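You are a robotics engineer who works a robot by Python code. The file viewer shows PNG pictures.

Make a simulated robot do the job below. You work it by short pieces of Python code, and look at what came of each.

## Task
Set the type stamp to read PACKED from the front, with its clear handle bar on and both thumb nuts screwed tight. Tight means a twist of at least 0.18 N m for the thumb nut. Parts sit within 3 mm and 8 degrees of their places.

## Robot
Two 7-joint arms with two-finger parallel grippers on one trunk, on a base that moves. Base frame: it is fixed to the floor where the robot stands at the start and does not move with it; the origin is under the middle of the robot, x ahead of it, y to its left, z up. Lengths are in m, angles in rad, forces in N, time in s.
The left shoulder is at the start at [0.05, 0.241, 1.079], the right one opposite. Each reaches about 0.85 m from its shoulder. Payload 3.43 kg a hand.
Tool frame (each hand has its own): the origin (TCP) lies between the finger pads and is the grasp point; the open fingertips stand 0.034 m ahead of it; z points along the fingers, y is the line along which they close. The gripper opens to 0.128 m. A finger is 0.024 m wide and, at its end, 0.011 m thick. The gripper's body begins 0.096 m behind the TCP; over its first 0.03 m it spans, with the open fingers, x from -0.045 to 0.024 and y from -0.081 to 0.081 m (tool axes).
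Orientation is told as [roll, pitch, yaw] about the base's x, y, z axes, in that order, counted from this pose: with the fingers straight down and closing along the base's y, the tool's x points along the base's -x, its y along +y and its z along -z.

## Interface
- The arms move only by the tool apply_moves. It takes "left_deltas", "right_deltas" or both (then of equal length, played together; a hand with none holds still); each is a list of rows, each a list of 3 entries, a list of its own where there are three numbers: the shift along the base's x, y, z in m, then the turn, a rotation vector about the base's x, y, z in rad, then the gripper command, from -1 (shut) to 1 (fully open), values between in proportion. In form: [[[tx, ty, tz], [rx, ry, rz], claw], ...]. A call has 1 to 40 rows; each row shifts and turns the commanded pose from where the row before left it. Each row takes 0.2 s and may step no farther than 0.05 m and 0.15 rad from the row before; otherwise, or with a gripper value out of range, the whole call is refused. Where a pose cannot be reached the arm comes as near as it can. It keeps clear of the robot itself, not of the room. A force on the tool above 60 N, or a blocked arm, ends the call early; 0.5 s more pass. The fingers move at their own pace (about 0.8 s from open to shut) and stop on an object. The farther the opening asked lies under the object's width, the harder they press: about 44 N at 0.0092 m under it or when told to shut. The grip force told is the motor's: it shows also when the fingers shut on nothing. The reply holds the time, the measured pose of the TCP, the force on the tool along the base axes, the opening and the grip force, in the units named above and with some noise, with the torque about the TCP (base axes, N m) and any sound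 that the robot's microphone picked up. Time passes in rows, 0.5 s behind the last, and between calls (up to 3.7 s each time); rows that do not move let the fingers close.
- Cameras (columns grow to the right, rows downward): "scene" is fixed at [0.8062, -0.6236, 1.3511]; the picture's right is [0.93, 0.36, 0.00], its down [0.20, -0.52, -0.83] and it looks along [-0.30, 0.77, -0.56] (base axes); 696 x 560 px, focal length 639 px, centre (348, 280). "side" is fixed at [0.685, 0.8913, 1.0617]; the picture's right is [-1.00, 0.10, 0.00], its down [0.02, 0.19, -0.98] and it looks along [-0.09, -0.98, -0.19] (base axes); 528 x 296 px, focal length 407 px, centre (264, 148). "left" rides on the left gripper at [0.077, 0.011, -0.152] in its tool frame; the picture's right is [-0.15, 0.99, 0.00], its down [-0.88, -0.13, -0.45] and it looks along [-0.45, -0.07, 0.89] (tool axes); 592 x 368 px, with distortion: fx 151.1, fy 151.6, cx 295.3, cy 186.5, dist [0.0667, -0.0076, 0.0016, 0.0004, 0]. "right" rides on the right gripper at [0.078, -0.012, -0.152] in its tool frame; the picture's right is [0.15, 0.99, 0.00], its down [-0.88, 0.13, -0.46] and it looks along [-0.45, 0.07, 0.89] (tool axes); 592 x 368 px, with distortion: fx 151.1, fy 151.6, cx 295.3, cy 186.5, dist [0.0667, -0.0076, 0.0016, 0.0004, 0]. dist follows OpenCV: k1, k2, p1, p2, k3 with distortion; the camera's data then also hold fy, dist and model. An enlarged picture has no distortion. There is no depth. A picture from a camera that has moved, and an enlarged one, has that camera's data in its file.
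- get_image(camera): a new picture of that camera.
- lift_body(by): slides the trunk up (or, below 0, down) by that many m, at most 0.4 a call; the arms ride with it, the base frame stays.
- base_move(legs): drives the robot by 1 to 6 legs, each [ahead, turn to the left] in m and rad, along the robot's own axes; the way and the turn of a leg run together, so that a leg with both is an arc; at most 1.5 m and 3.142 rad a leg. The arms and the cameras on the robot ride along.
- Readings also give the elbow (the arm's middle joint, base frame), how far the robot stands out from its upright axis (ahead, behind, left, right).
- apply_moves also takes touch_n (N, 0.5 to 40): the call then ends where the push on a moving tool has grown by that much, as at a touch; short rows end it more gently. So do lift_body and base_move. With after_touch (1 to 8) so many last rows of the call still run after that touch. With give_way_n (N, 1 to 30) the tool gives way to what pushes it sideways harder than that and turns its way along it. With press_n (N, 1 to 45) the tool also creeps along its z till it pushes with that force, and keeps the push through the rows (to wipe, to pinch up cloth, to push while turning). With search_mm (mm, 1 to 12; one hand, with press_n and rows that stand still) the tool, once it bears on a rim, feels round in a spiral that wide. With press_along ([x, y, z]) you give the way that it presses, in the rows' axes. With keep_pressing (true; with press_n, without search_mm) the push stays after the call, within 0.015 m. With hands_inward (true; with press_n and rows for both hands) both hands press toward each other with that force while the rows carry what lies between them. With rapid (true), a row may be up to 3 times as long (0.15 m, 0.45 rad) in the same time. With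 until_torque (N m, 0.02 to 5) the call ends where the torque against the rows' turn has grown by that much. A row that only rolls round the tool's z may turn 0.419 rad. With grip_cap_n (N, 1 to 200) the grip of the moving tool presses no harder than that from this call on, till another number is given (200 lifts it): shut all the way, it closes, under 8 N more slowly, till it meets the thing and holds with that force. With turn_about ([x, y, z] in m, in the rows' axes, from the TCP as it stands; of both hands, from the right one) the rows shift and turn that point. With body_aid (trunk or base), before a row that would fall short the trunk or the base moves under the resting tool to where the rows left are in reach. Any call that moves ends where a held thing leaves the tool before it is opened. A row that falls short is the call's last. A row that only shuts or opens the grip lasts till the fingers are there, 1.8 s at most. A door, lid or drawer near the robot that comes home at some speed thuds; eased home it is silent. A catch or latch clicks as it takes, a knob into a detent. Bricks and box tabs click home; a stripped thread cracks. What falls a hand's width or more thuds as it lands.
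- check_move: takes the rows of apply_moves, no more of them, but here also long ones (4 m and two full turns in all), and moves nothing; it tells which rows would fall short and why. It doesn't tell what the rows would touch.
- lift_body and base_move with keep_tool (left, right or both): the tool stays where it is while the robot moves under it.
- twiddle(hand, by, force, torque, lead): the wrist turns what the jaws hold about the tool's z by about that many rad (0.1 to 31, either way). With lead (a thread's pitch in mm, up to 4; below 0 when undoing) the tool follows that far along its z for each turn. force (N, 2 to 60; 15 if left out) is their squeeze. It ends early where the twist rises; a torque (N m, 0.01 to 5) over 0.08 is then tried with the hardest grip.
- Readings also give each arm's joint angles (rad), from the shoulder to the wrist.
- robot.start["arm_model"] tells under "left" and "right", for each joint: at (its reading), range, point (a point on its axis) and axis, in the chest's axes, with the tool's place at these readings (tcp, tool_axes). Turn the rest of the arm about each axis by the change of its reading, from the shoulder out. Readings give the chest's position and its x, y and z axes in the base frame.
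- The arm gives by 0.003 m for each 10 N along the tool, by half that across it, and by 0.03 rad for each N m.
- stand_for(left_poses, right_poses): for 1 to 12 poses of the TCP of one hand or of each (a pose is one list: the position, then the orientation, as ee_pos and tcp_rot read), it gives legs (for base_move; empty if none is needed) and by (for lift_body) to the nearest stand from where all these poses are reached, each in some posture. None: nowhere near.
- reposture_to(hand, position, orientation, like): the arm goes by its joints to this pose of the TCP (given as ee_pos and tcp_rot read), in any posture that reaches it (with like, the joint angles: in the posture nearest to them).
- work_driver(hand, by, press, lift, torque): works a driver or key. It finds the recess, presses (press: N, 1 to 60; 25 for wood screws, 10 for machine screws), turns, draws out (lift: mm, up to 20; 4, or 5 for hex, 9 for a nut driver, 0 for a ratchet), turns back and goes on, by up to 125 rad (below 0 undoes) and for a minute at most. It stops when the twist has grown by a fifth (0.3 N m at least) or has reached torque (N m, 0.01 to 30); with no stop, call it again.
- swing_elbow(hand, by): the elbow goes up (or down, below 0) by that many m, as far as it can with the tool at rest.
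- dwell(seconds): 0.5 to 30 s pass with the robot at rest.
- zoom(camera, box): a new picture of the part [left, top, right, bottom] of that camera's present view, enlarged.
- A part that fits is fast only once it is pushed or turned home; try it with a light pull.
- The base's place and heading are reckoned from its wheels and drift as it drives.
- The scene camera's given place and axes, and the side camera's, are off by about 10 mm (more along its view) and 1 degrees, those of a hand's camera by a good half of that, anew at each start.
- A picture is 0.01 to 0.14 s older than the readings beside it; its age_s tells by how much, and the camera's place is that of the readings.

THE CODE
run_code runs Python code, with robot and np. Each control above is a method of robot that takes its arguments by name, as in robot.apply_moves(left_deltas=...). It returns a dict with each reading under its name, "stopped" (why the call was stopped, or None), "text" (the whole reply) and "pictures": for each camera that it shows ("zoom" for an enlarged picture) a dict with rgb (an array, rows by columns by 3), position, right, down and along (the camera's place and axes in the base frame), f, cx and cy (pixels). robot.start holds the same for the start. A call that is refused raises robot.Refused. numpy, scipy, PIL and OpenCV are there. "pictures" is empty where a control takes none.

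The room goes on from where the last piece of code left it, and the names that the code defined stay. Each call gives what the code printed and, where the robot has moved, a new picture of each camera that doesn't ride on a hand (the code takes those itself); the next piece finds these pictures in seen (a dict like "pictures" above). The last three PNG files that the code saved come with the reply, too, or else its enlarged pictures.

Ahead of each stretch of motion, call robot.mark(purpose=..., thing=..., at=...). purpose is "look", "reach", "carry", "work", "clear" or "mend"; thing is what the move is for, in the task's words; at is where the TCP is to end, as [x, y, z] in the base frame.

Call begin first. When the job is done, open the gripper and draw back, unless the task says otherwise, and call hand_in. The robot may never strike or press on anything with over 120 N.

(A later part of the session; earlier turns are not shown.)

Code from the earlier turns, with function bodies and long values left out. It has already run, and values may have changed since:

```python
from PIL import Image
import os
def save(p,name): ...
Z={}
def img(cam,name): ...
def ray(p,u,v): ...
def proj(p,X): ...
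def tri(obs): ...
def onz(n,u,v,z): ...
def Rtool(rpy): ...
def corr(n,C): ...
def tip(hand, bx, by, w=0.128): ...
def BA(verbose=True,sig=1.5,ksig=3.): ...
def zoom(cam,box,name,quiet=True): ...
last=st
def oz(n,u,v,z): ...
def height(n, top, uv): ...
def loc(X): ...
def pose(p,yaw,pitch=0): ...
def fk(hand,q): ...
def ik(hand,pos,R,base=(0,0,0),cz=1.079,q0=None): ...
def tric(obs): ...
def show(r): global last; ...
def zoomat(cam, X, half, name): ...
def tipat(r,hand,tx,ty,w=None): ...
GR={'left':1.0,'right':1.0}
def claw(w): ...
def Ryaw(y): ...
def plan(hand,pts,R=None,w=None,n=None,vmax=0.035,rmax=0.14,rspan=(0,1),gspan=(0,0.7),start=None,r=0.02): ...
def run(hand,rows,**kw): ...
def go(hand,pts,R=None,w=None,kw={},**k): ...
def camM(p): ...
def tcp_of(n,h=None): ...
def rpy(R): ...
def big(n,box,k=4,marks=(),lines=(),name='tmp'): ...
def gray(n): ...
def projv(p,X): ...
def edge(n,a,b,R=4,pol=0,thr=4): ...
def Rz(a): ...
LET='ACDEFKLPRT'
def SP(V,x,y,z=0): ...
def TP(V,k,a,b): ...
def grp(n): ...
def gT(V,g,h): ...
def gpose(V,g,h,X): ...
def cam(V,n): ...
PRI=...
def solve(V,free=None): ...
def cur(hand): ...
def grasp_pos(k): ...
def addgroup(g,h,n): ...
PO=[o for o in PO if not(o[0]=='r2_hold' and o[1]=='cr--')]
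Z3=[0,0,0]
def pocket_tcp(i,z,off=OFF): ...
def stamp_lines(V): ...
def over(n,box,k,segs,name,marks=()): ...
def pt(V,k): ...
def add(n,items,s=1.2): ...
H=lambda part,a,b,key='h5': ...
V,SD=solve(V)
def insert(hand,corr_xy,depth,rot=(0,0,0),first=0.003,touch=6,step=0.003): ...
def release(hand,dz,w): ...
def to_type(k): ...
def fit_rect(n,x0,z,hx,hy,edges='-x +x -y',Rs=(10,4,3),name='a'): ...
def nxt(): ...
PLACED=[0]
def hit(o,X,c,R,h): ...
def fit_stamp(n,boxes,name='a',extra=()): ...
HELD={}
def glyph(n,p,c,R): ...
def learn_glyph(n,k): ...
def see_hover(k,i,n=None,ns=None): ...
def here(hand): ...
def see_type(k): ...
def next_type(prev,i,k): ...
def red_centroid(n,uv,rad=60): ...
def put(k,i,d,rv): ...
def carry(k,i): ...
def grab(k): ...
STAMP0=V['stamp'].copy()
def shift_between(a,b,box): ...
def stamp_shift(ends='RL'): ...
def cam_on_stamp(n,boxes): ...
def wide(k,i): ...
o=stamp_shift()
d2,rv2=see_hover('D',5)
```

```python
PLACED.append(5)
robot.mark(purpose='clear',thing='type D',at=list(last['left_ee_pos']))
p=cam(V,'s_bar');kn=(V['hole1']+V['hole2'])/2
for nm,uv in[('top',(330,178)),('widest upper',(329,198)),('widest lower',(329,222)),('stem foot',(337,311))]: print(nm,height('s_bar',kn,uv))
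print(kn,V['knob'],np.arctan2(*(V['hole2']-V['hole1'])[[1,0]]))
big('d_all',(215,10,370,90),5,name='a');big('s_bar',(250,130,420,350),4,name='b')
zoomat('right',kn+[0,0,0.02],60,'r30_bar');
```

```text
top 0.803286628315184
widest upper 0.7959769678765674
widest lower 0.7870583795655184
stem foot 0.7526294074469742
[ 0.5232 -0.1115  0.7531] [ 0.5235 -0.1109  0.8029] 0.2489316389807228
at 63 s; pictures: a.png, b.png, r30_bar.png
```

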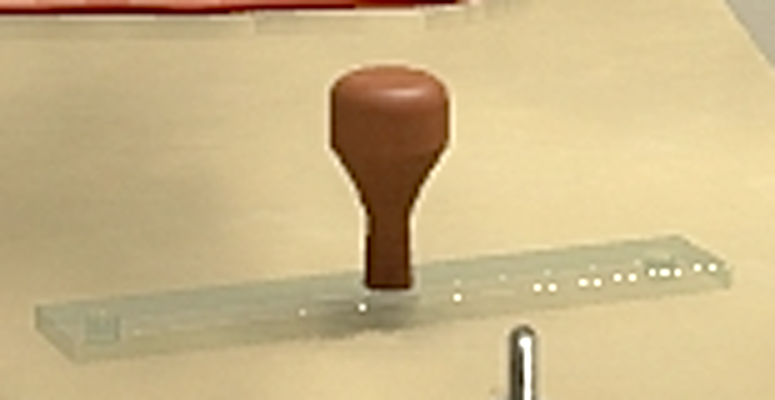

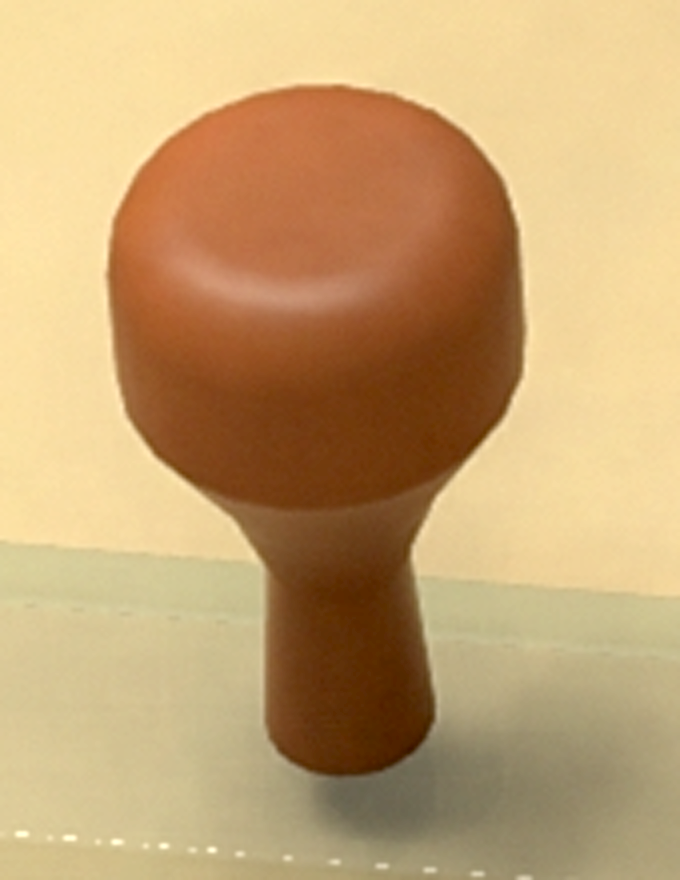

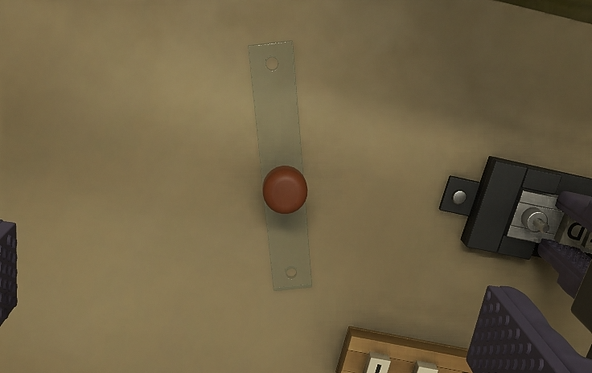

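```python
release('left',0,0.044)
yawB=0.2489;gk=np.array([0.5233,-0.1112,0.809]);park=[0.66,0.33,0.93]
tl,Rl=here('left');N=19
rl=plan('left',[[tl[0],tl[1],0.875],park],None,start=(tl,Rl),n=14,r=0.03);rl+=[[Z3,Z3,GR['left']]]*(N-len(rl))
rr_=plan('right',[[gk[0],gk[1],0.90],gk],Ryaw(yawB-np.pi/2),0.05,n=N,rspan=(0.05,0.8),gspan=(0.2,0.21),r=0.04)
print(robot.check_move(left_deltas=rl,right_deltas=rr_)['text'],max(np.linalg.norm(a[1]) for a in rr_),max(np.linalg.norm(a[0]) for a in rl))
robot.mark(purpose='reach',thing='clear handle bar',at=gk.tolist())
r=show(robot.apply_moves(left_deltas=rl,right_deltas=rr_));GR['right']=rr_[-1][2];print(r['right_joint angles'])
zoomat('right',kn+[0,0,0.015],85,'r31_bar');zoomat('scene',kn+[0,0,0.02],75,'s31_bar');zoomat('scene',SP(V,0,0.0,0.005),60,'s_st');
```

```text
t 63.7 stopped None
left [0.5271 0.0805 0.8054] [ 0.001  0.005 -1.641] F [0.1, 0.2, 0.3] T [0.0, -0.02, 0.02] w 0.0441 g 0.0
right [ 0.4916 -0.1367  1.1013] [ 0.002  0.002 -0.002] F [0.1, -0.2, 0.1] T [0.03, -0.03, -0.01] w 0.1283 g 0.0
every row is in reach 0.10894344939335725 0.03318082876632967
t 67.8 stopped None
left [0.6597 0.3286 0.9291] [ 0.001  0.005 -1.641] F [0.7, 0.1, 0.2] T [-0.03, 0.02, 0.02] w 0.0441 g 0.0
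right [ 0.5243 -0.1117  0.8099] [ 0.002 -0.006 -1.319] F [-0.3, 0.1, -0.4] T [-0.02, 0.02, 0.01] w 0.05 g 0.0
[1.778, 0.569, -1.923, 2.03, -1.522, 1.285, -0.4]
at 68 s; pictures: scene, side, r31_bar.png, s31_bar.png, s_st.png
```

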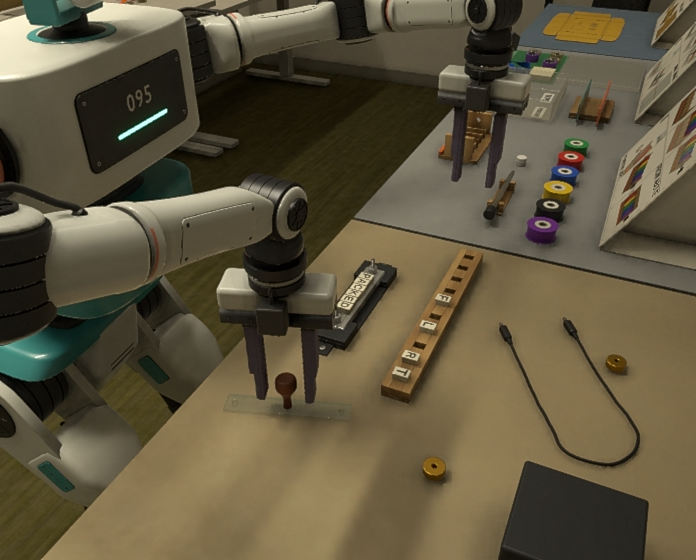

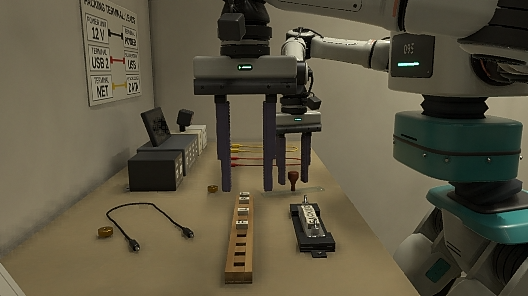

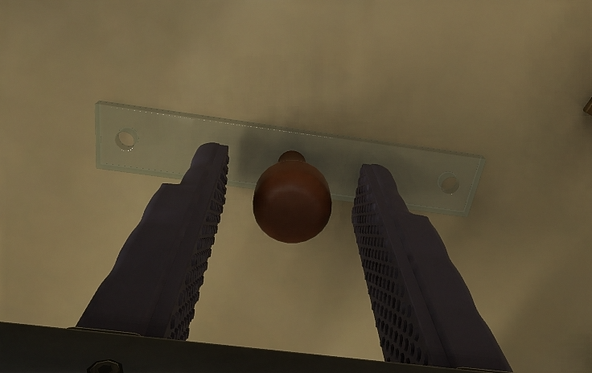

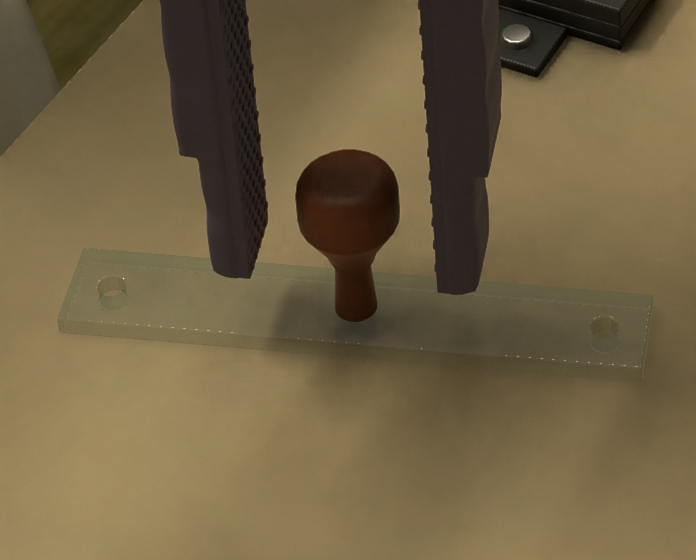

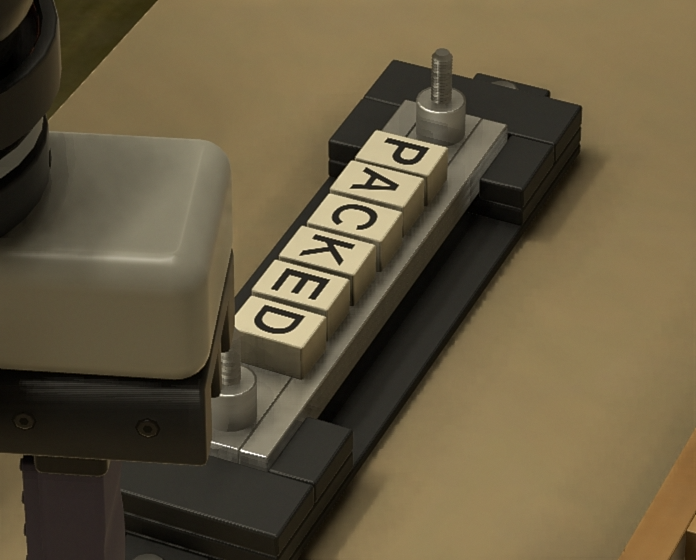

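```python
addgroup(31,'right','r31_bar');V['w31']=np.array([0.0524]);PRI['g31right']=np.r_[.0008,.0008,.0008,.002,.002,.002]
add('r31_bar',[('hole1',(126,140)),('hole2',(450,184)),('knob',(292,207)),(('F',31,'right',1,-1,'w31'),(228,146)),(('F',31,'right',1,1,'w31'),(361,164))])
add('s31_bar',[('hole1',(112,285)),('hole2',(604,326)),('knob',(347,176)),(('F',31,'right',-1,-1,'w31'),(251,277)),(('F',31,'right',-1,1,'w31'),(438,292))],1.5)
keep={k:V[k].copy() for k in list(LET)+['stamp']};V['stamp']=STAMP0.copy()
V,SD=solve(V,['right','g31right','g0right','g2right','w31','hole1','hole2','knob']);V.update(keep)
for k in['right','g31right','w31','hole1','hole2','knob']: print(k,V[k],(SD[k]*1000).round(2))
print([(n,k,(proj(cam(V,n),pt(V,k))-uv).round(0).tolist()) for n,k,uv,s in PO if '31' in n])
t,R=tcp_of('r31_bar');Rg,Tg=gT(V,31,'right');t,R=Rg@t+Tg,Rg@R
for k in['hole1','hole2','knob']: print(k,R.T@(V[k]-t))
print(rpy(R))
```

```text
rms 0.7296438456454615
right [ 0.0008  0.0045 -0.0092  0.0008  0.0085  0.0127] [0.58 0.61 1.06 1.92 1.91 2.35]
g31right [-0.0003 -0.0017 -0.0006 -0.0001  0.0006 -0.    ] [0.33 0.48 0.56 2.   2.07 1.96]
w31 [0.0518] [0.49]
hole1 [ 0.4552 -0.1289  0.7534] [0.4  0.49 0.6 ]
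hole2 [ 0.5914 -0.0946  0.7536] [0.33 0.53 0.63]
knob [ 0.5231 -0.1105  0.8024] [0.37 0.52 0.59]
[('r31_bar', 'hole1', [-1.0, -0.0]), ('r31_bar', 'hole2', [0.0, -0.0]), ('r31_bar', 'knob', [0.0, 0.0]), ('r31_bar', ('F', 31, 'right', 1, -1, 'w31'), [0.0, 0.0]), ('r31_bar', ('F', 31, 'right', 1, 1, 'w31'), [1.0, -0.0]), ('s31_bar', 'hole1', [1.0, 1.0]), ('s31_bar', 'hole2', [1.0, 0.0]), ('s31_bar', 'knob', [0.0, 0.0]), ('s31_bar', ('F', 31, 'right', -1, -1, 'w31'), [0.0, -0.0]), ('s31_bar', ('F', 31, 'right', -1, 1, 'w31'), [-0.0, -1.0])]
hole1 [ 0.0013 -0.0705  0.0553]
hole2 [0.0005 0.07   0.0556]
knob [ 0.002  -0.      0.0066]
[ 0.0033 -0.0022 -1.3184]
at 68 s; pictures: none, as the robot has not moved
```

```python
r=run('right',[[Z3,Z3,-1.0]],grip_cap_n=28)
if r['right_gripper_force']<10: r=run('right',[[Z3,Z3,-1.0]])
assert 0.024<r['right_width']<0.03
t,R=here('right');tg=SP(V,0.0009,0,0);tg[2]=0.8625
yawH=V['stamp'][3]+0.006
rows=plan('right',[t+[0,0,0.07],[tg[0],tg[1],0.882],tg],Ryaw(yawH),start=(t,R),vmax=0.028,rspan=(0.12,0.85),r=0.035)
print(len(rows),robot.check_move(right_deltas=rows)['text'])
robot.mark(purpose='carry',thing='clear handle bar',at=[tg[0],tg[1],0.8405])
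r=run('right',rows)
zoomat('right',SP(V,0,0,0.025),85,'r32_bar');zoomat('scene',SP(V,0,0,0.025),60,'s32_bar');zoomat('side',SP(V,0,0,0.025),44,'d32_bar');
```

```text
t 69.3 stopped None
left [0.6597 0.3285 0.9292] [ 0.001  0.005 -1.641] F [-0.1, -0.2, 0.4] T [0.01, -0.02, -0.01] w 0.0441 g 0.1
right [ 0.5243 -0.1116  0.8098] [ 0.002 -0.006 -1.319] F [-1.0, -0.9, -1.1] T [-0.03, -0.01, 0.0] w 0.0264 g 26.2
15 every row is in reach
t 72.6 stopped None
left [0.6597 0.3285 0.9291] [ 0.001  0.005 -1.641] F [0.6, 0.1, -0.6] T [0.01, 0.02, -0.01] w 0.0441 g 0.0
right [0.529  0.1275 0.862 ] [-0.001  0.    -0.065] F [-0.5, -0.5, -1.2] T [0.03, 0.01, -0.01] w 0.0264 g 26.1
at 73 s; pictures: scene, side, r32_bar.png, s32_bar.png, d32_bar.png
```

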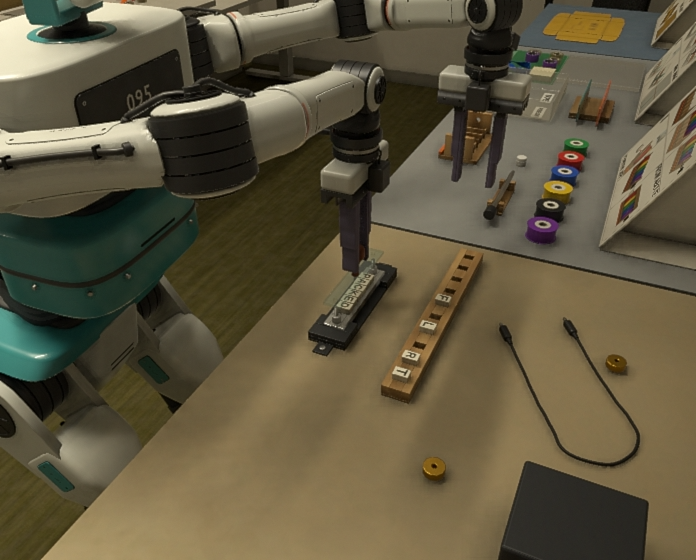

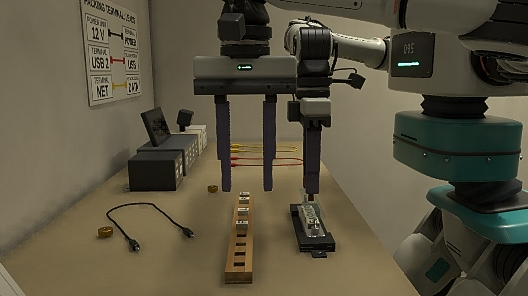

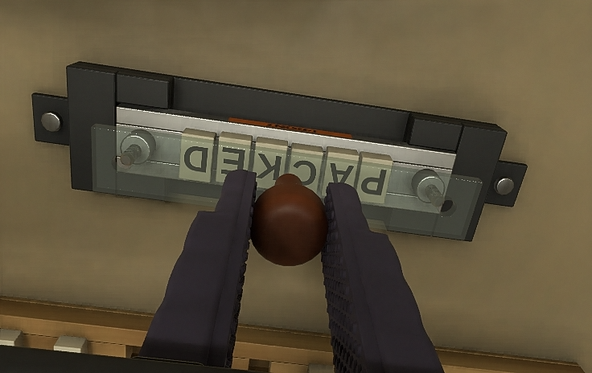

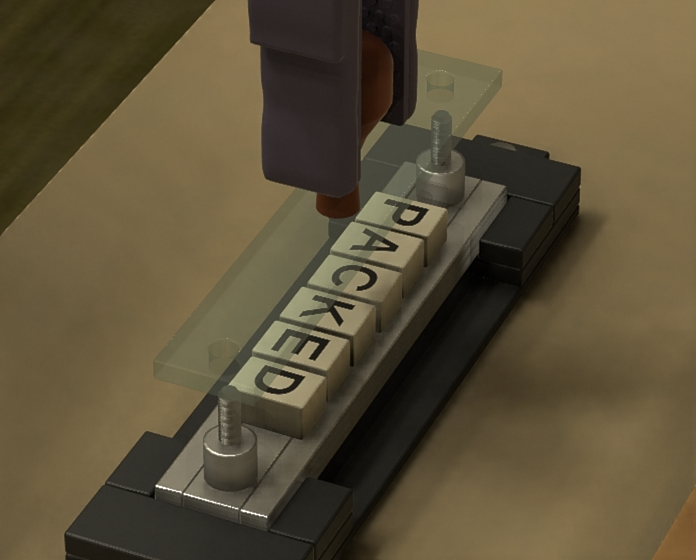

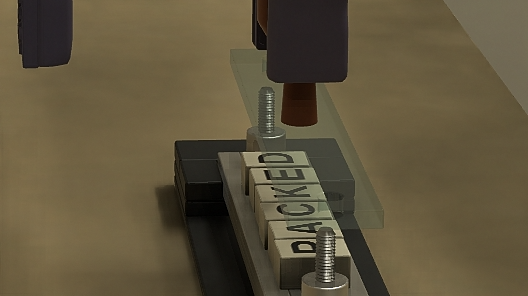

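```python
for e,s in(('R',-1),('L',1)):
    c=SP(V,0,s*0.07,0.03)
    zoomat('right',c,24,'r32_'+e);zoomat('scene',c,26,'s32_'+e);zoomat('side',c,22,'d32_'+e)
def montage(names,out,H=373,stretch=True):
    ims=[]
    for n in names:
        im=np.asarray(Z[n]['rgb']).astype(float)
        if stretch: lo,hi=np.percentile(im,0.5),np.percentile(im,99.7);im=np.clip((im-lo)/(hi-lo),0,1)*255
        ims.append(im.astype(np.uint8))
        if os.path.exists(n+'.png'): os.remove(n+'.png')
    Hm=max(i.shape[0] for i in ims);Image.fromarray(np.hstack([np.pad(i,((0,Hm-i.shape[0]),(0,0),(0,0))) for i in ims])).save(out+'.png')
montage(['r32_R','r32_L'],'a');montage(['s32_R','s32_L'],'b');montage(['d32_R','d32_L'],'c')
```

```text
at 73 s; pictures: a.png, b.png, c.png
```

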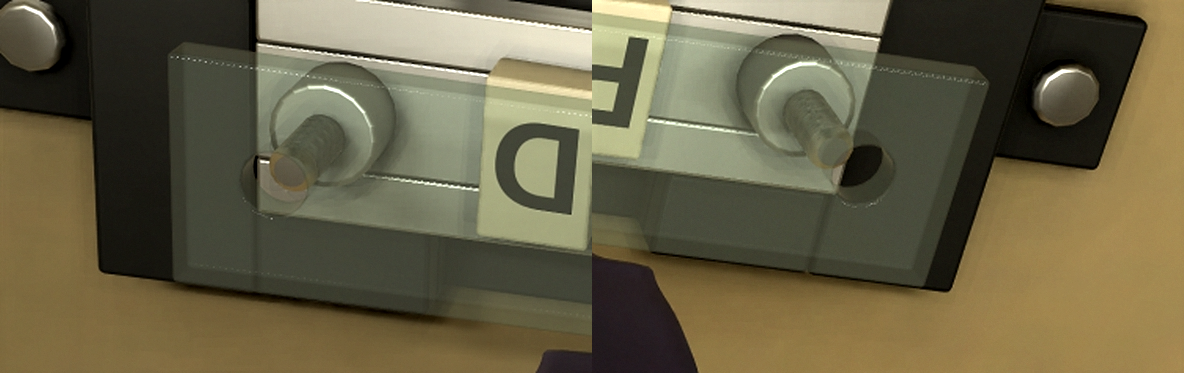

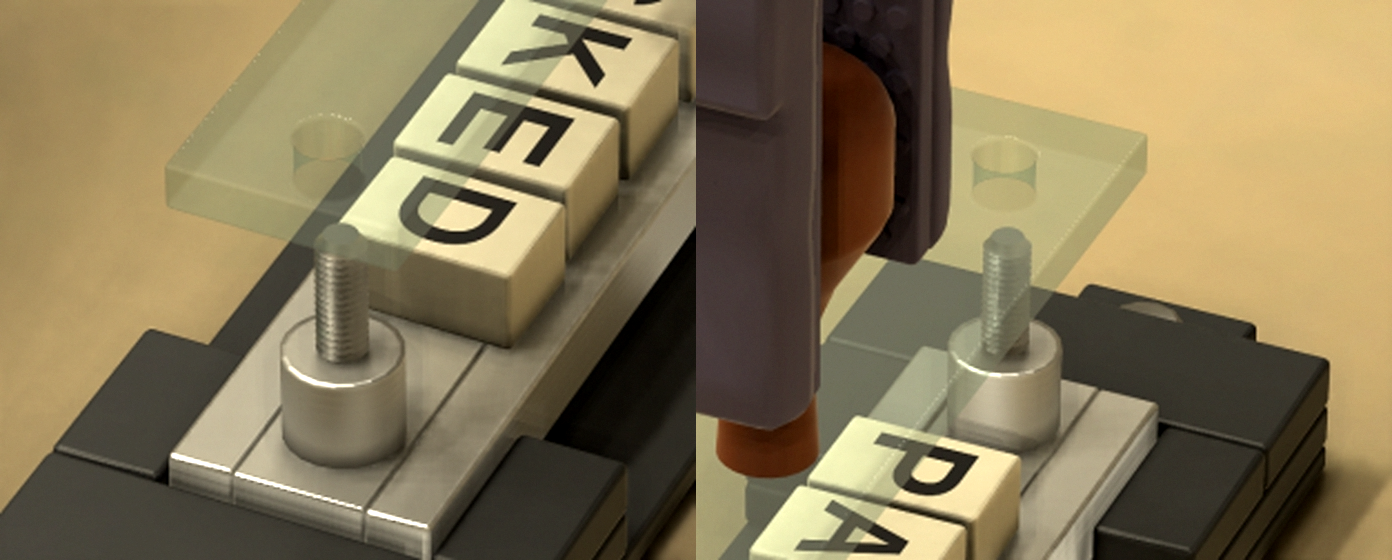

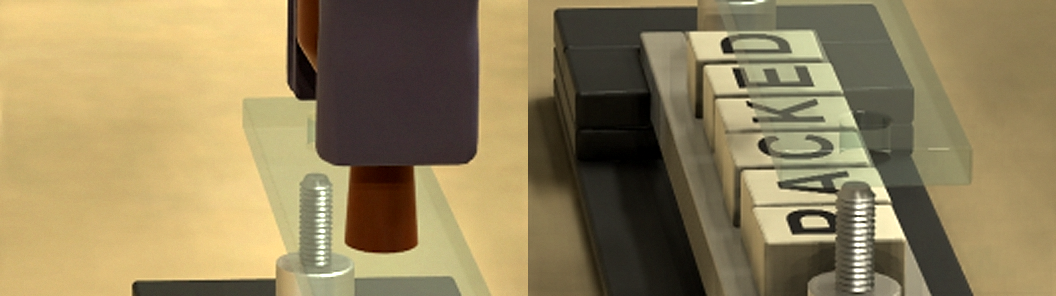

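```python
def reltri(ref,obs):
    """obs: (picture, uv of the known point ref, uv of the wanted point)"""
    A=np.zeros((3,3));b=np.zeros(3);Rr=[]
    for n,a,c in obs:
        p=cam(V,n);o,d=ray(p,*a);sh=(np.eye(3)-np.outer(d,d))@(ref-o);o,d=ray(p,*c);o=o+sh
        M=np.eye(3)-np.outer(d,d);A+=M;b+=M@o;Rr.append((o,M,sh))
    X=np.linalg.solve(A,b);print('offset mm',((X-ref)*1000).round(2),'res',[round(float(np.linalg.norm(M@(X-o)))*1000,2) for o,M,_ in Rr],'cam shifts',[(s*1000).round(1) for _,_,s in Rr]);return X-ref
dR=reltri(pt(V,'studR'),[('r32_R',(289,172),(273,186)),('s32_R',(341,234),(328,137))])
dL=reltri(pt(V,'studL'),[('r32_L',(241,148),(273,176)),('s32_L',(311,237),(310,157)),('d32_L',(328,186),(337,118))])
```

```text
offset mm [-1.97  1.49 11.74] res [0.04, 0.04] cam shifts [array([-0.9,  1.3, -0.7]), array([-0.6, -0.1,  0.1])]
offset mm [-0.77  1.12 10.92] res [0.13, 0.15, 0.19] cam shifts [array([-0.4,  0.7,  0.1]), array([-0. , -0.1, -0.1]), array([-0.3,  0.1, -0.1])]
at 73 s; pictures: none, as the robot has not moved
```

```python
m=(dR+dL)/2
r=insert('right',-m[:2],0.0220,rot=(0.003,0,0.0086),first=0.001)
for e,s in(('R',-1),('L',1)):
    c=SP(V,0,s*0.07,0.018);zoomat('scene',c,26,'s33_'+e);zoomat('side',c,22,'d33_'+e)
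montage(['s33_R','s33_L'],'b');montage(['d33_R','d33_L'],'c')
```

```text
t 74.5 stopped None
left [0.6597 0.3285 0.9292] [ 0.001  0.005 -1.641] F [-0.8, 0.5, 0.5] T [0.02, 0.0, 0.01] w 0.0441 g 0.1
right [0.5315 0.1267 0.8423] [-0.002 -0.007 -0.057] F [0.6, -0.6, 0.3] T [0.09, -0.02, -0.03] w 0.0264 g 26.2
at 75 s; pictures: scene, side, b.png, c.png
```

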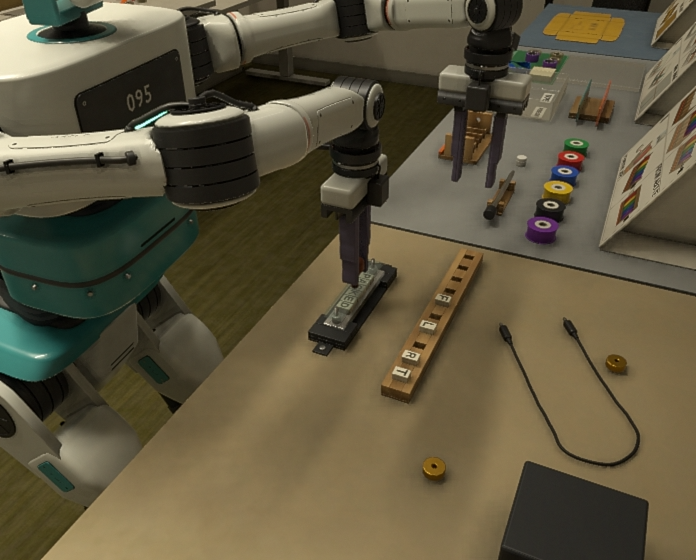

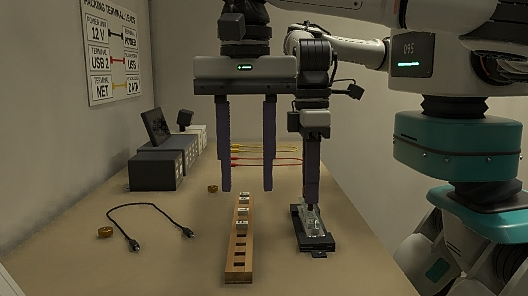

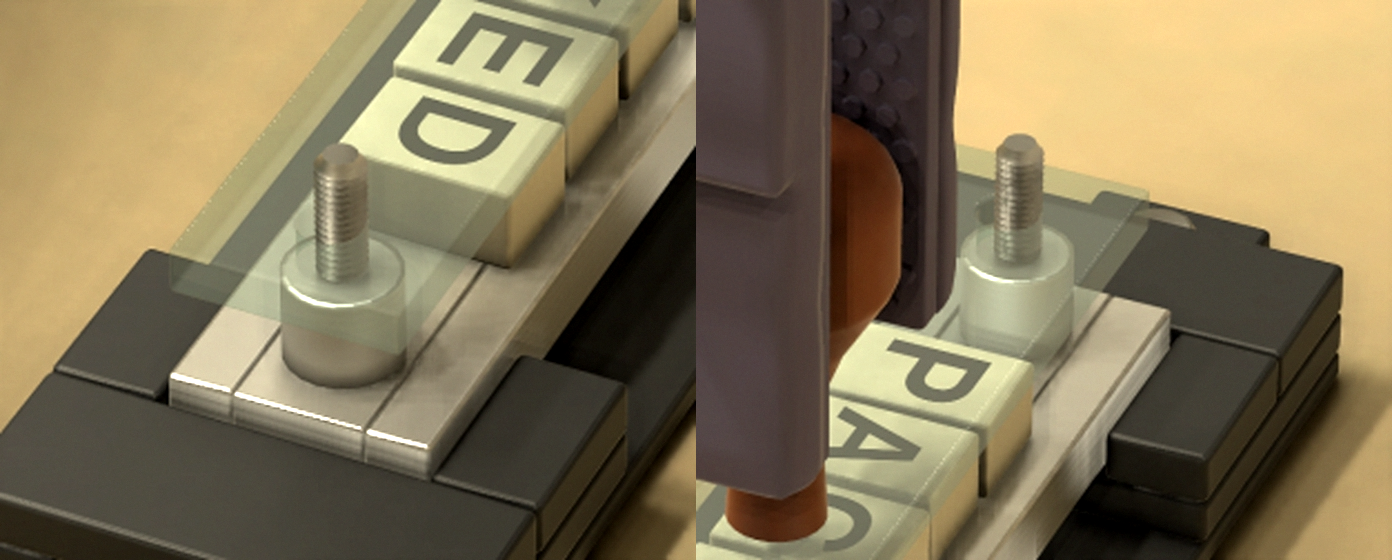

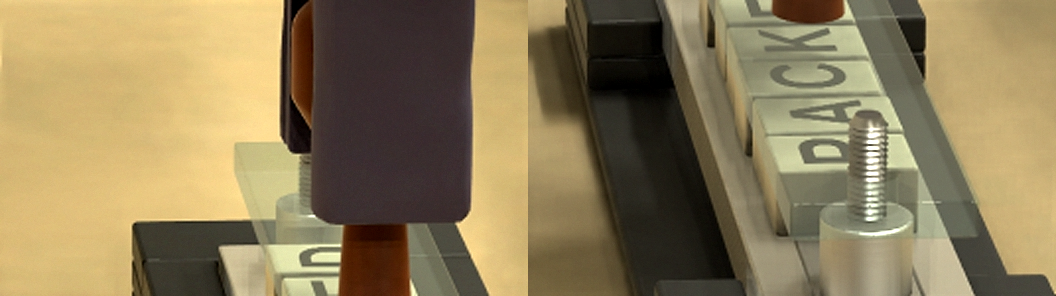

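```python
zoomat('side',V['nut1'],16,'d33_n1');zoomat('side',V['nut2'],16,'d33_n2');zoomat('scene',V['nut1'],24,'s33_n1');zoomat('scene',V['nut2'],24,'s33_n2')
zoomat('right',V['nut1'],22,'r33_n1');zoomat('left',V['nut2'],22,'l33_n2')
montage(['d33_n1','d33_n2'],'a');montage(['s33_n1','s33_n2'],'b');montage(['r33_n1','l33_n2'],'c')
```

```text
at 75 s; pictures: a.png, b.png, c.png
```

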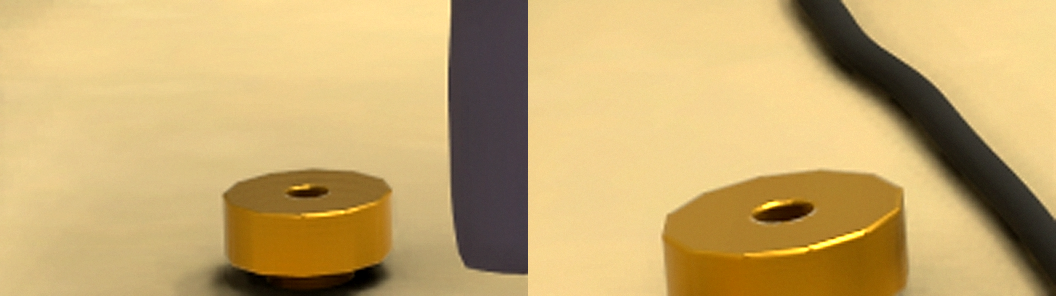

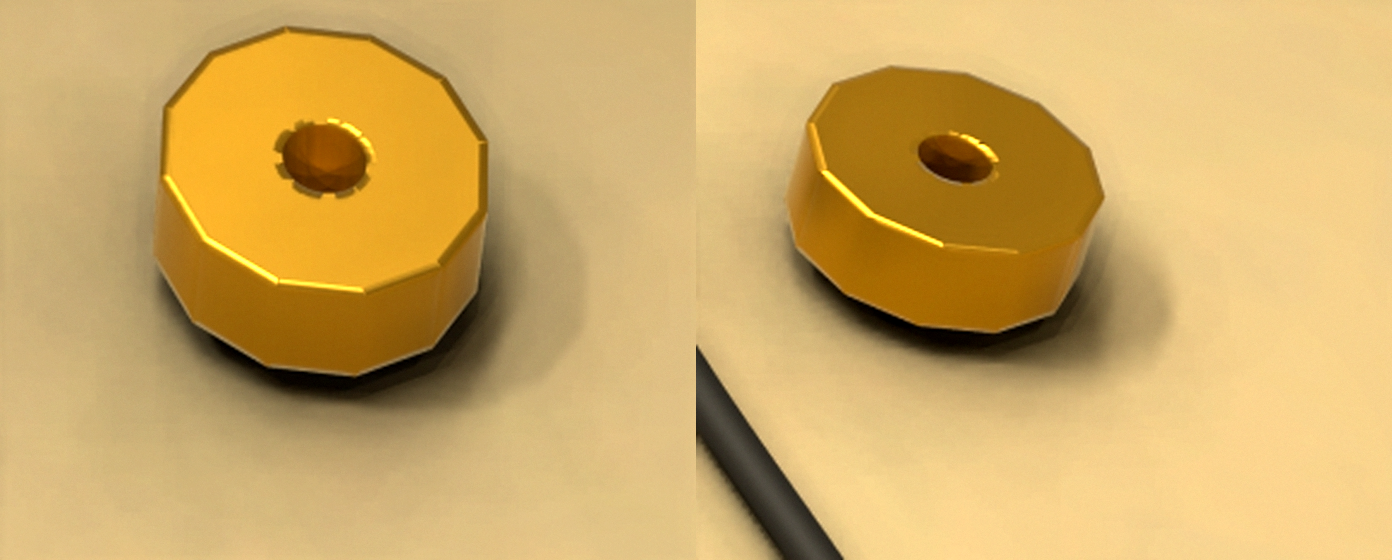

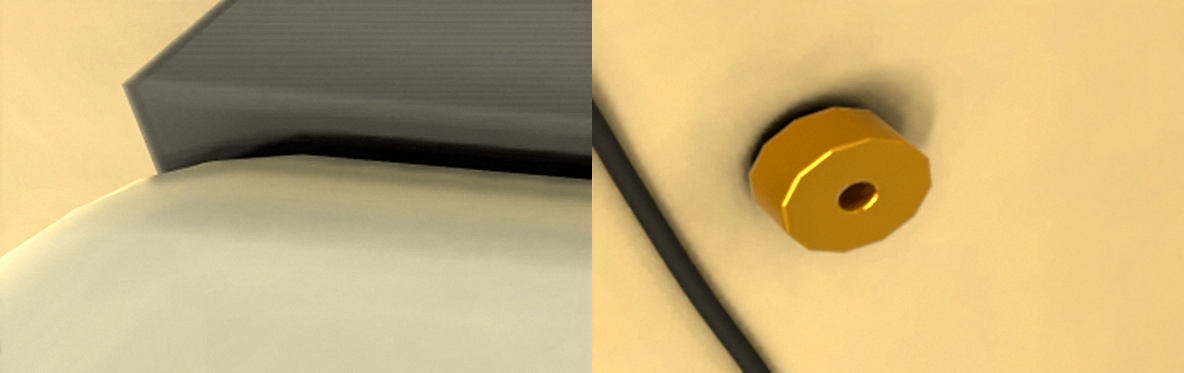

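```python
def triV(obs):
    A=np.zeros((3,3));b=np.zeros(3);R=[]
    for n,u,v in obs:
        o,d=ray(cam(V,n),u,v);M=np.eye(3)-np.outer(d,d);A+=M;b+=M@o;R.append((o,M))
    X=np.linalg.solve(A,b);print(X,[round(float(np.linalg.norm(M@(X-o)))*1000,2) for o,M in R]);return X
n1=triV([('d33_n1',308,191),('s33_n1',325,157)]);n2=triV([('d33_n2',255,211),('s33_n2',262,157),('l33_n2',266,196)])
def flats(n,uvs,z):
    X=np.array([onz(cam(V,n),u,v,z) for u,v in uvs]);c=X.mean(0);a=np.arctan2(*(X-c)[:,[1,0]].T);ph=np.angle(np.exp(12j*a).mean())/12
    print('centre',c,'radius',np.linalg.norm(X-c,axis=1).mean(),'flat normal',ph+np.pi/12,ph-np.pi/12);return c,ph
c1,ph1=flats('s33_n1',[(278,282),(365,291),(440,266),(487,213),(487,143),(444,80),(372,37),(287,27),(213,52),(166,107),(165,178),(205,240)],n1[2])
c2,ph2=flats('s33_n2',[(u-696,v) for u,v in[(943,246),(1019,253),(1077,235),(1105,196),(1092,149),(1042,102),(969,73),(892,66),(835,84),(809,123),(822,171),(871,217)]],n2[2])
p=cam(V,'d33_n1');dist=(n1-p['position'])@p['along'];s=dist/p['f'];print('mm/px',s*1000,'dia',168*s,'band',(276-216)*s/0.96,'collar dia',88*s)
e=n1+np.array([0,0.007,0]);e[2]=0;o,d_=ray(p,308,290);print('collar bottom z',(o+d_*(e[1]-o[1])/d_[1])[2]);o,d_=ray(p,308,276);print('band bottom z',(o+d_*(n1[1]+.013-o[1])/d_[1])[2])
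```

```text
[ 0.7267 -0.1456  0.7627] [0.23, 0.23]
[0.9187 0.119  0.7622] [0.28, 0.51, 0.72]
centre [ 0.727  -0.1457  0.7627] radius 0.0132719257263783 flat normal 0.2229485948075159 -0.30065018079078293
centre [0.919  0.1189 0.7622] radius 0.013418784072557298 flat normal 0.21260722048175457 -0.31099155511654425
mm/px 0.16022473384177857 dia 0.026917755285418798 band 0.01001404586511116 collar dia 0.014099776578076513
collar bottom z 0.7483567346467174
band bottom z 0.7524644178195945
at 75 s; pictures: none, as the robot has not moved
```

```python
robot.mark(purpose='clear',thing='clear handle bar',at=list(last['right_ee_pos']))
release('right',0,0.044)
t,R=here('right');gn=np.array([0.7269,-0.1457,0.7873]);yawN=0.223-np.pi/2
rows=plan('right',[[t[0],t[1],0.905],[gn[0],gn[1],0.86],gn],Ryaw(yawN),start=(t,R),vmax=0.034,rspan=(0.18,0.85),r=0.028)
print(len(rows),robot.check_move(right_deltas=rows)['text'])
robot.mark(purpose='reach',thing='thumb nut',at=gn.tolist())
r=run('right',rows);print(r['right_joint angles'])
zoomat('right',n1,50,'r34_n');zoomat('scene',n1,50,'s34_n');zoomat('scene',SP(V,0,0.0,0.02),60,'s_st');
```

```text
t 75.3 stopped None
left [0.6597 0.3285 0.9291] [ 0.001  0.005 -1.641] F [0.4, 0.0, 0.7] T [0.02, -0.06, -0.05] w 0.0441 g 0.0
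right [0.5318 0.126  0.8412] [ 0.002  0.006 -0.057] F [0.5, -1.2, 0.0] T [0.0, 0.0, 0.02] w 0.0443 g 0.1
18 every row is in reach
t 79.5 stopped None
left [0.6597 0.3285 0.9291] [ 0.001  0.005 -1.641] F [0.0, 0.4, -0.4] T [-0.03, 0.0, 0.0] w 0.0441 g 0.1
right [ 0.7264 -0.144   0.7862] [ 0.    -0.002 -1.349] F [-1.4, -0.2, -0.1] T [-0.01, 0.03, 0.0] w 0.0443 g 0.0
[1.604, 0.326, -1.855, 1.077, -1.412, 1.347, -1.065]
at 79 s; pictures: scene, side, r34_n.png, s34_n.png, s_st.png
```

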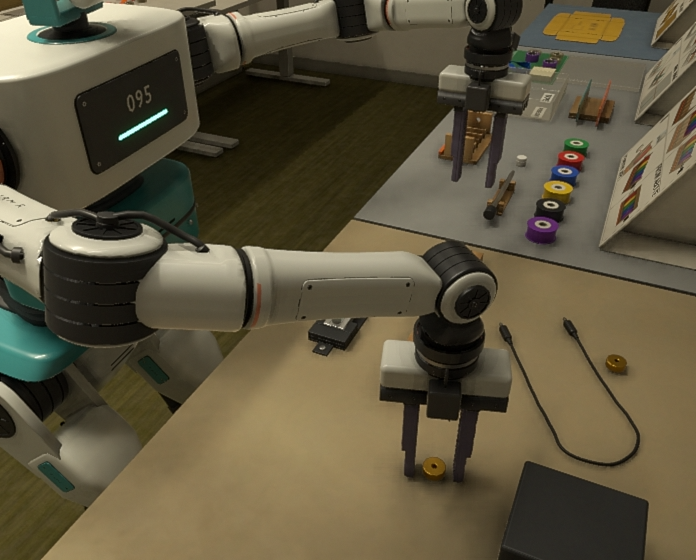

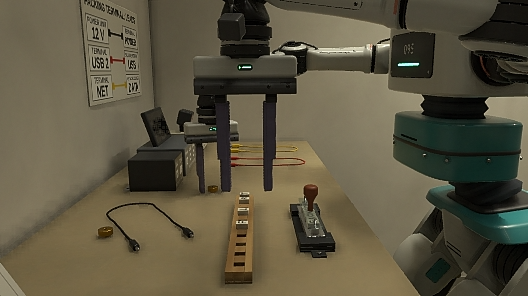

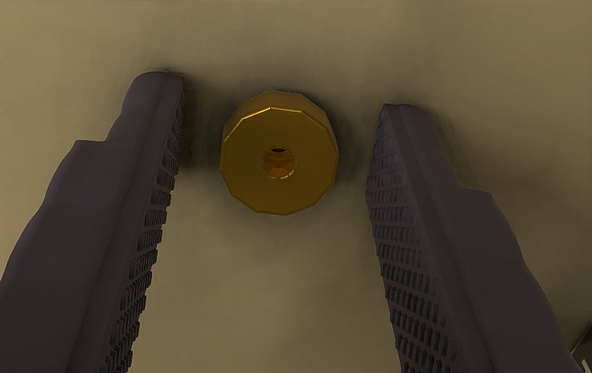

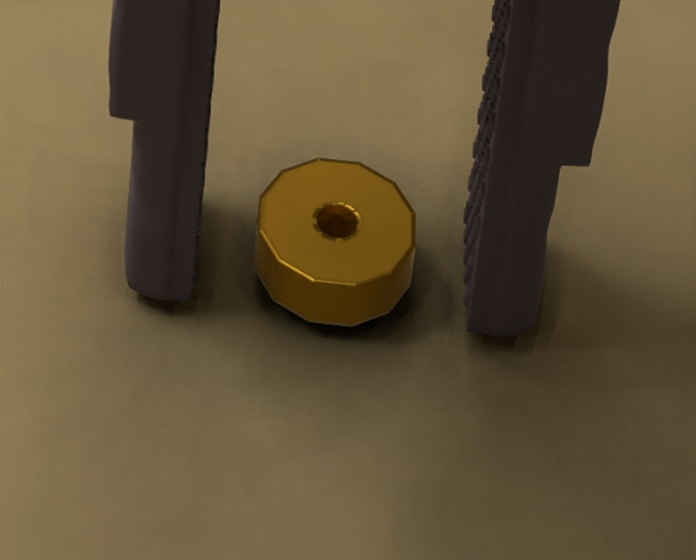

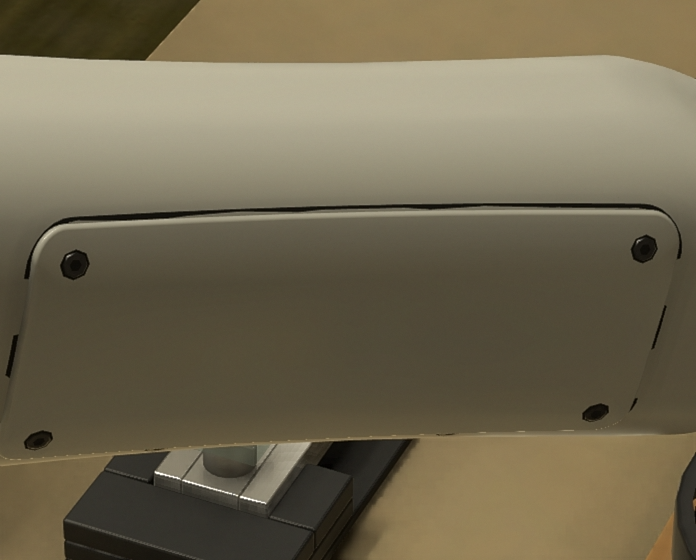

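```python
zoomat('side',n1+[0,0,0.0],26,'d34_n')
addgroup(34,'right','r34_n');V['w34']=np.array([0.0462]);PRI['g34right']=np.r_[.001,.001,.001,.002,.002,.002]
add('r34_n',[('nut1',(279,162)),(('F',34,'right',1,-1,'w34'),(182,76)),(('F',34,'right',1,1,'w34'),(384,104))])
add('s34_n',[('nut1',(337,221)),(('F',34,'right',-1,-1,'w34'),(191,299)),(('F',34,'right',-1,1,'w34'),(468,331))],1.5)
add('d33_n1',[('nut1',(308,191))],2)
keep={k:V[k].copy() for k in list(LET)+['stamp']};V['stamp']=STAMP0.copy()
V,SD=solve(V,['right','g34right','g31right','w34','w31','nut1']);V.update(keep)
for k in['right','g34right','w34','nut1']: print(k,V[k],(SD[k]*1000).round(2))
print([(n,k,(proj(cam(V,n),pt(V,k))-uv).round(0).tolist()) for n,k,uv,s in PO if '34' in n])
t,R=tcp_of('r34_n');Rg,Tg=gT(V,34,'right');t,R=Rg@t+Tg,Rg@R
print('nut in tool',R.T@(V['nut1']-t),t,rpy(R))
p=cam(V,'d34_n');print([proj(p,pt(V,('F',34,'right',1,b,'w34'))).round(0) for b in(1,-1)],proj(p,V['nut1']))
```

```text
rms 0.7388226172884278
right [ 0.0006  0.0045 -0.0089  0.0008  0.0089  0.0127] [0.33 0.4  0.84 1.25 1.07 1.53]
g34right [ 0.0022 -0.001  -0.001  -0.     -0.0002  0.0001] [0.22 0.33 0.44 2.   1.99 1.96]
w34 [0.0463] [0.35]
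nut1 [ 0.7269 -0.1457  0.7627] [0.14 0.26 0.27]
[('r34_n', 'nut1', [-1.0, -0.0]), ('r34_n', ('F', 34, 'right', 1, -1, 'w34'), [1.0, 1.0]), ('r34_n', ('F', 34, 'right', 1, 1, 'w34'), [-0.0, -1.0]), ('s34_n', 'nut1', [-0.0, 0.0]), ('s34_n', ('F', 34, 'right', -1, -1, 'w34'), [-2.0, -0.0]), ('s34_n', ('F', 34, 'right', -1, 1, 'w34'), [-0.0, -0.0])]
nut in tool [-0.0013  0.0003  0.0225] [ 0.7264 -0.1444  0.7852] [-0.0013  0.0012 -1.3515]
[array([210., 237.]), array([393., 219.])] [290.0522 170.3414]
at 79 s; pictures: d34_n.png
```

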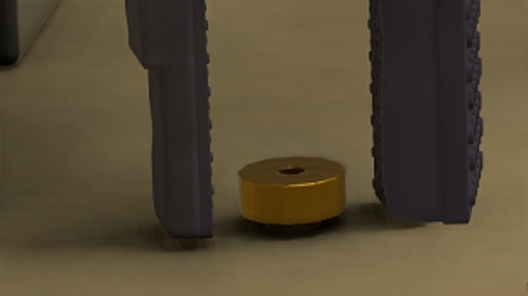

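```python
dd=R@np.array([-0.0013,0.0003,0])+[0,0,0.0012]
r=run('right',[[dd.tolist(),Z3,GR['right']],[Z3,Z3,-1.0]],grip_cap_n=20)
if r['right_gripper_force']<8: r=run('right',[[Z3,Z3,-1.0]])
assert 0.023<r['right_width']<0.028
t,R=here('right');tg=pt(V,'studR').copy();tg[2]=0.8385
rows=plan('right',[t+[0,0,0.07],[tg[0],tg[1],0.865],tg],Ryaw(yawN),start=(t,R),vmax=0.032,r=0.028)
print(len(rows),robot.check_move(right_deltas=rows)['text'])
robot.mark(purpose='carry',thing='thumb nut',at=[tg[0],tg[1],0.831])
r=run('right',rows);print(r['right_joint angles'])
c=pt(V,'studR')+[0,0,0.006]
zoomat('right',c,40,'r35_n');zoomat('scene',c,32,'s35_n');zoomat('side',c,24,'d35_n');
```

```text
t 81.3 stopped None
left [0.6597 0.3285 0.9291] [ 0.001  0.005 -1.641] F [-0.6, 0.3, 0.1] T [-0.02, 0.0, -0.04] w 0.0441 g 0.0
right [ 0.7258 -0.1446  0.7874] [ 0.    -0.002 -1.35 ] F [-0.4, 0.0, -0.3] T [-0.01, 0.01, 0.01] w 0.0252 g 17.2
16 every row is in reach
t 85.0 stopped None
left [0.6597 0.3285 0.929 ] [ 0.001  0.005 -1.641] F [0.3, -0.2, -1.0] T [-0.02, 0.01, -0.01] w 0.0441 g 0.0
right [0.5274 0.0579 0.8384] [ 0.001 -0.005 -1.341] F [0.9, 0.3, -1.1] T [-0.02, 0.02, -0.02] w 0.0252 g 16.9
[1.791, 0.033, -1.812, 1.628, -1.361, 1.335, -0.257]
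at 85 s; pictures: scene, side, r35_n.png, s35_n.png, d35_n.png
```

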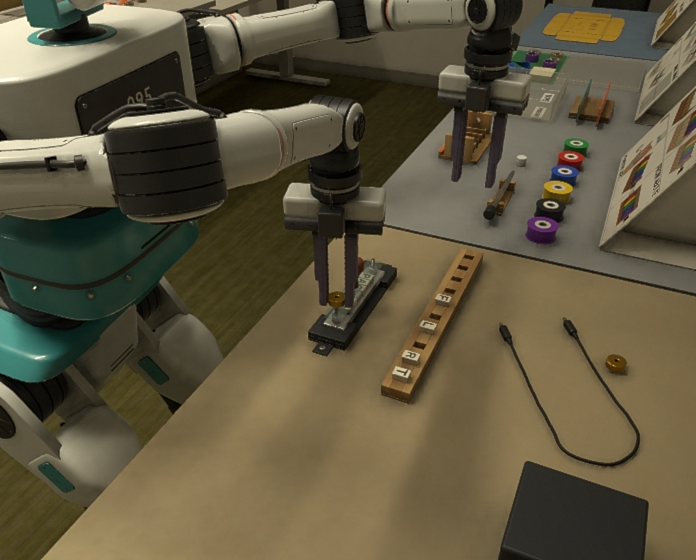

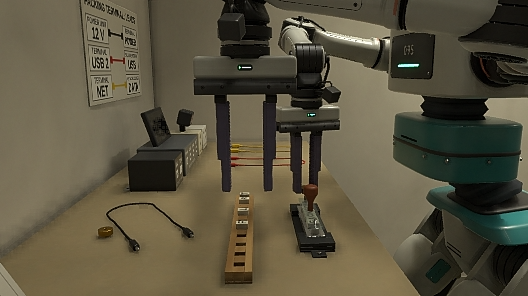

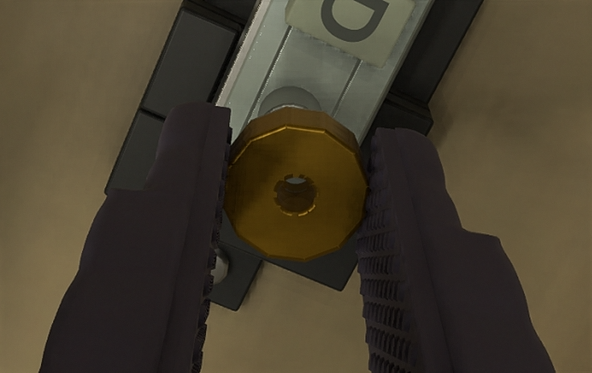

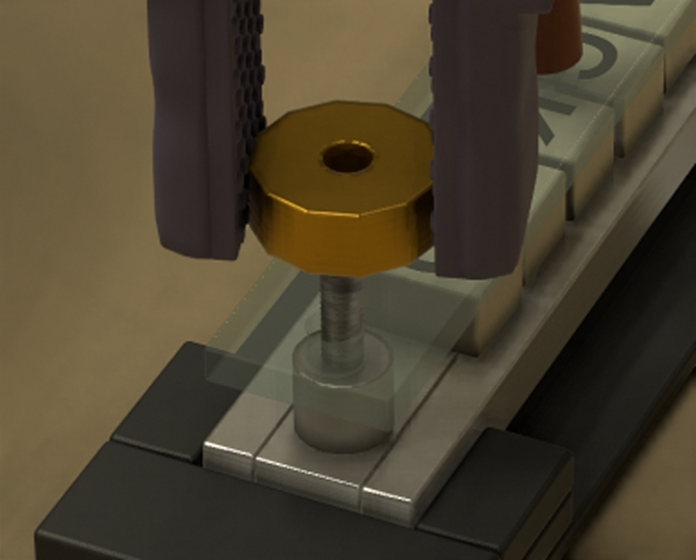

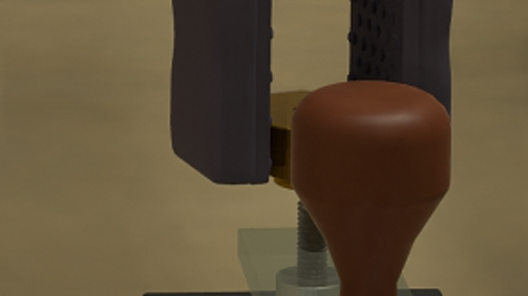

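```python
def circ(c,r,n=36): q=[c+r*np.array([np.cos(a),np.sin(a),0]) for a in np.linspace(0,2*np.pi,n+1)];return list(zip(q[:-1],q[1:]))
def stud_model(s):
    S=circ(SP(V,0,s*.07,0),.007)+circ(SP(V,0,s*.07,.011),.007)+circ(SP(V,0,s*.07,.0262),.003)
    S+=[(SP(V,x,s*.0485),SP(V,x,s*.082)) for x in(-.016,-.008,.008,.016)]+[(SP(V,-.016,s*.082),SP(V,.016,s*.082))]
    c=V['crad'];S+=[(SP(V,-c[0],s*c[1],c[2]),SP(V,c[0],s*c[1],c[2]))]+[(SP(V,a*c[0],s*c[1],c[2]),SP(V,a*c[0],s*.06,c[2])) for a in(1,-1)]
    return S
def overp(n,p,box,k,segs,name): big(n,box,k,lines=[tuple(projv(p,[a,b])) for a,b in segs],name=name)
overp('r35_n',cam(V,'r35_n'),(100,0,480,330),3,stud_model(-1),'a');overp('s35_n',cam(V,'s35_n'),(150,80,550,540),2,stud_model(-1),'b')
```

```text
at 85 s; pictures: a.png, b.png
```

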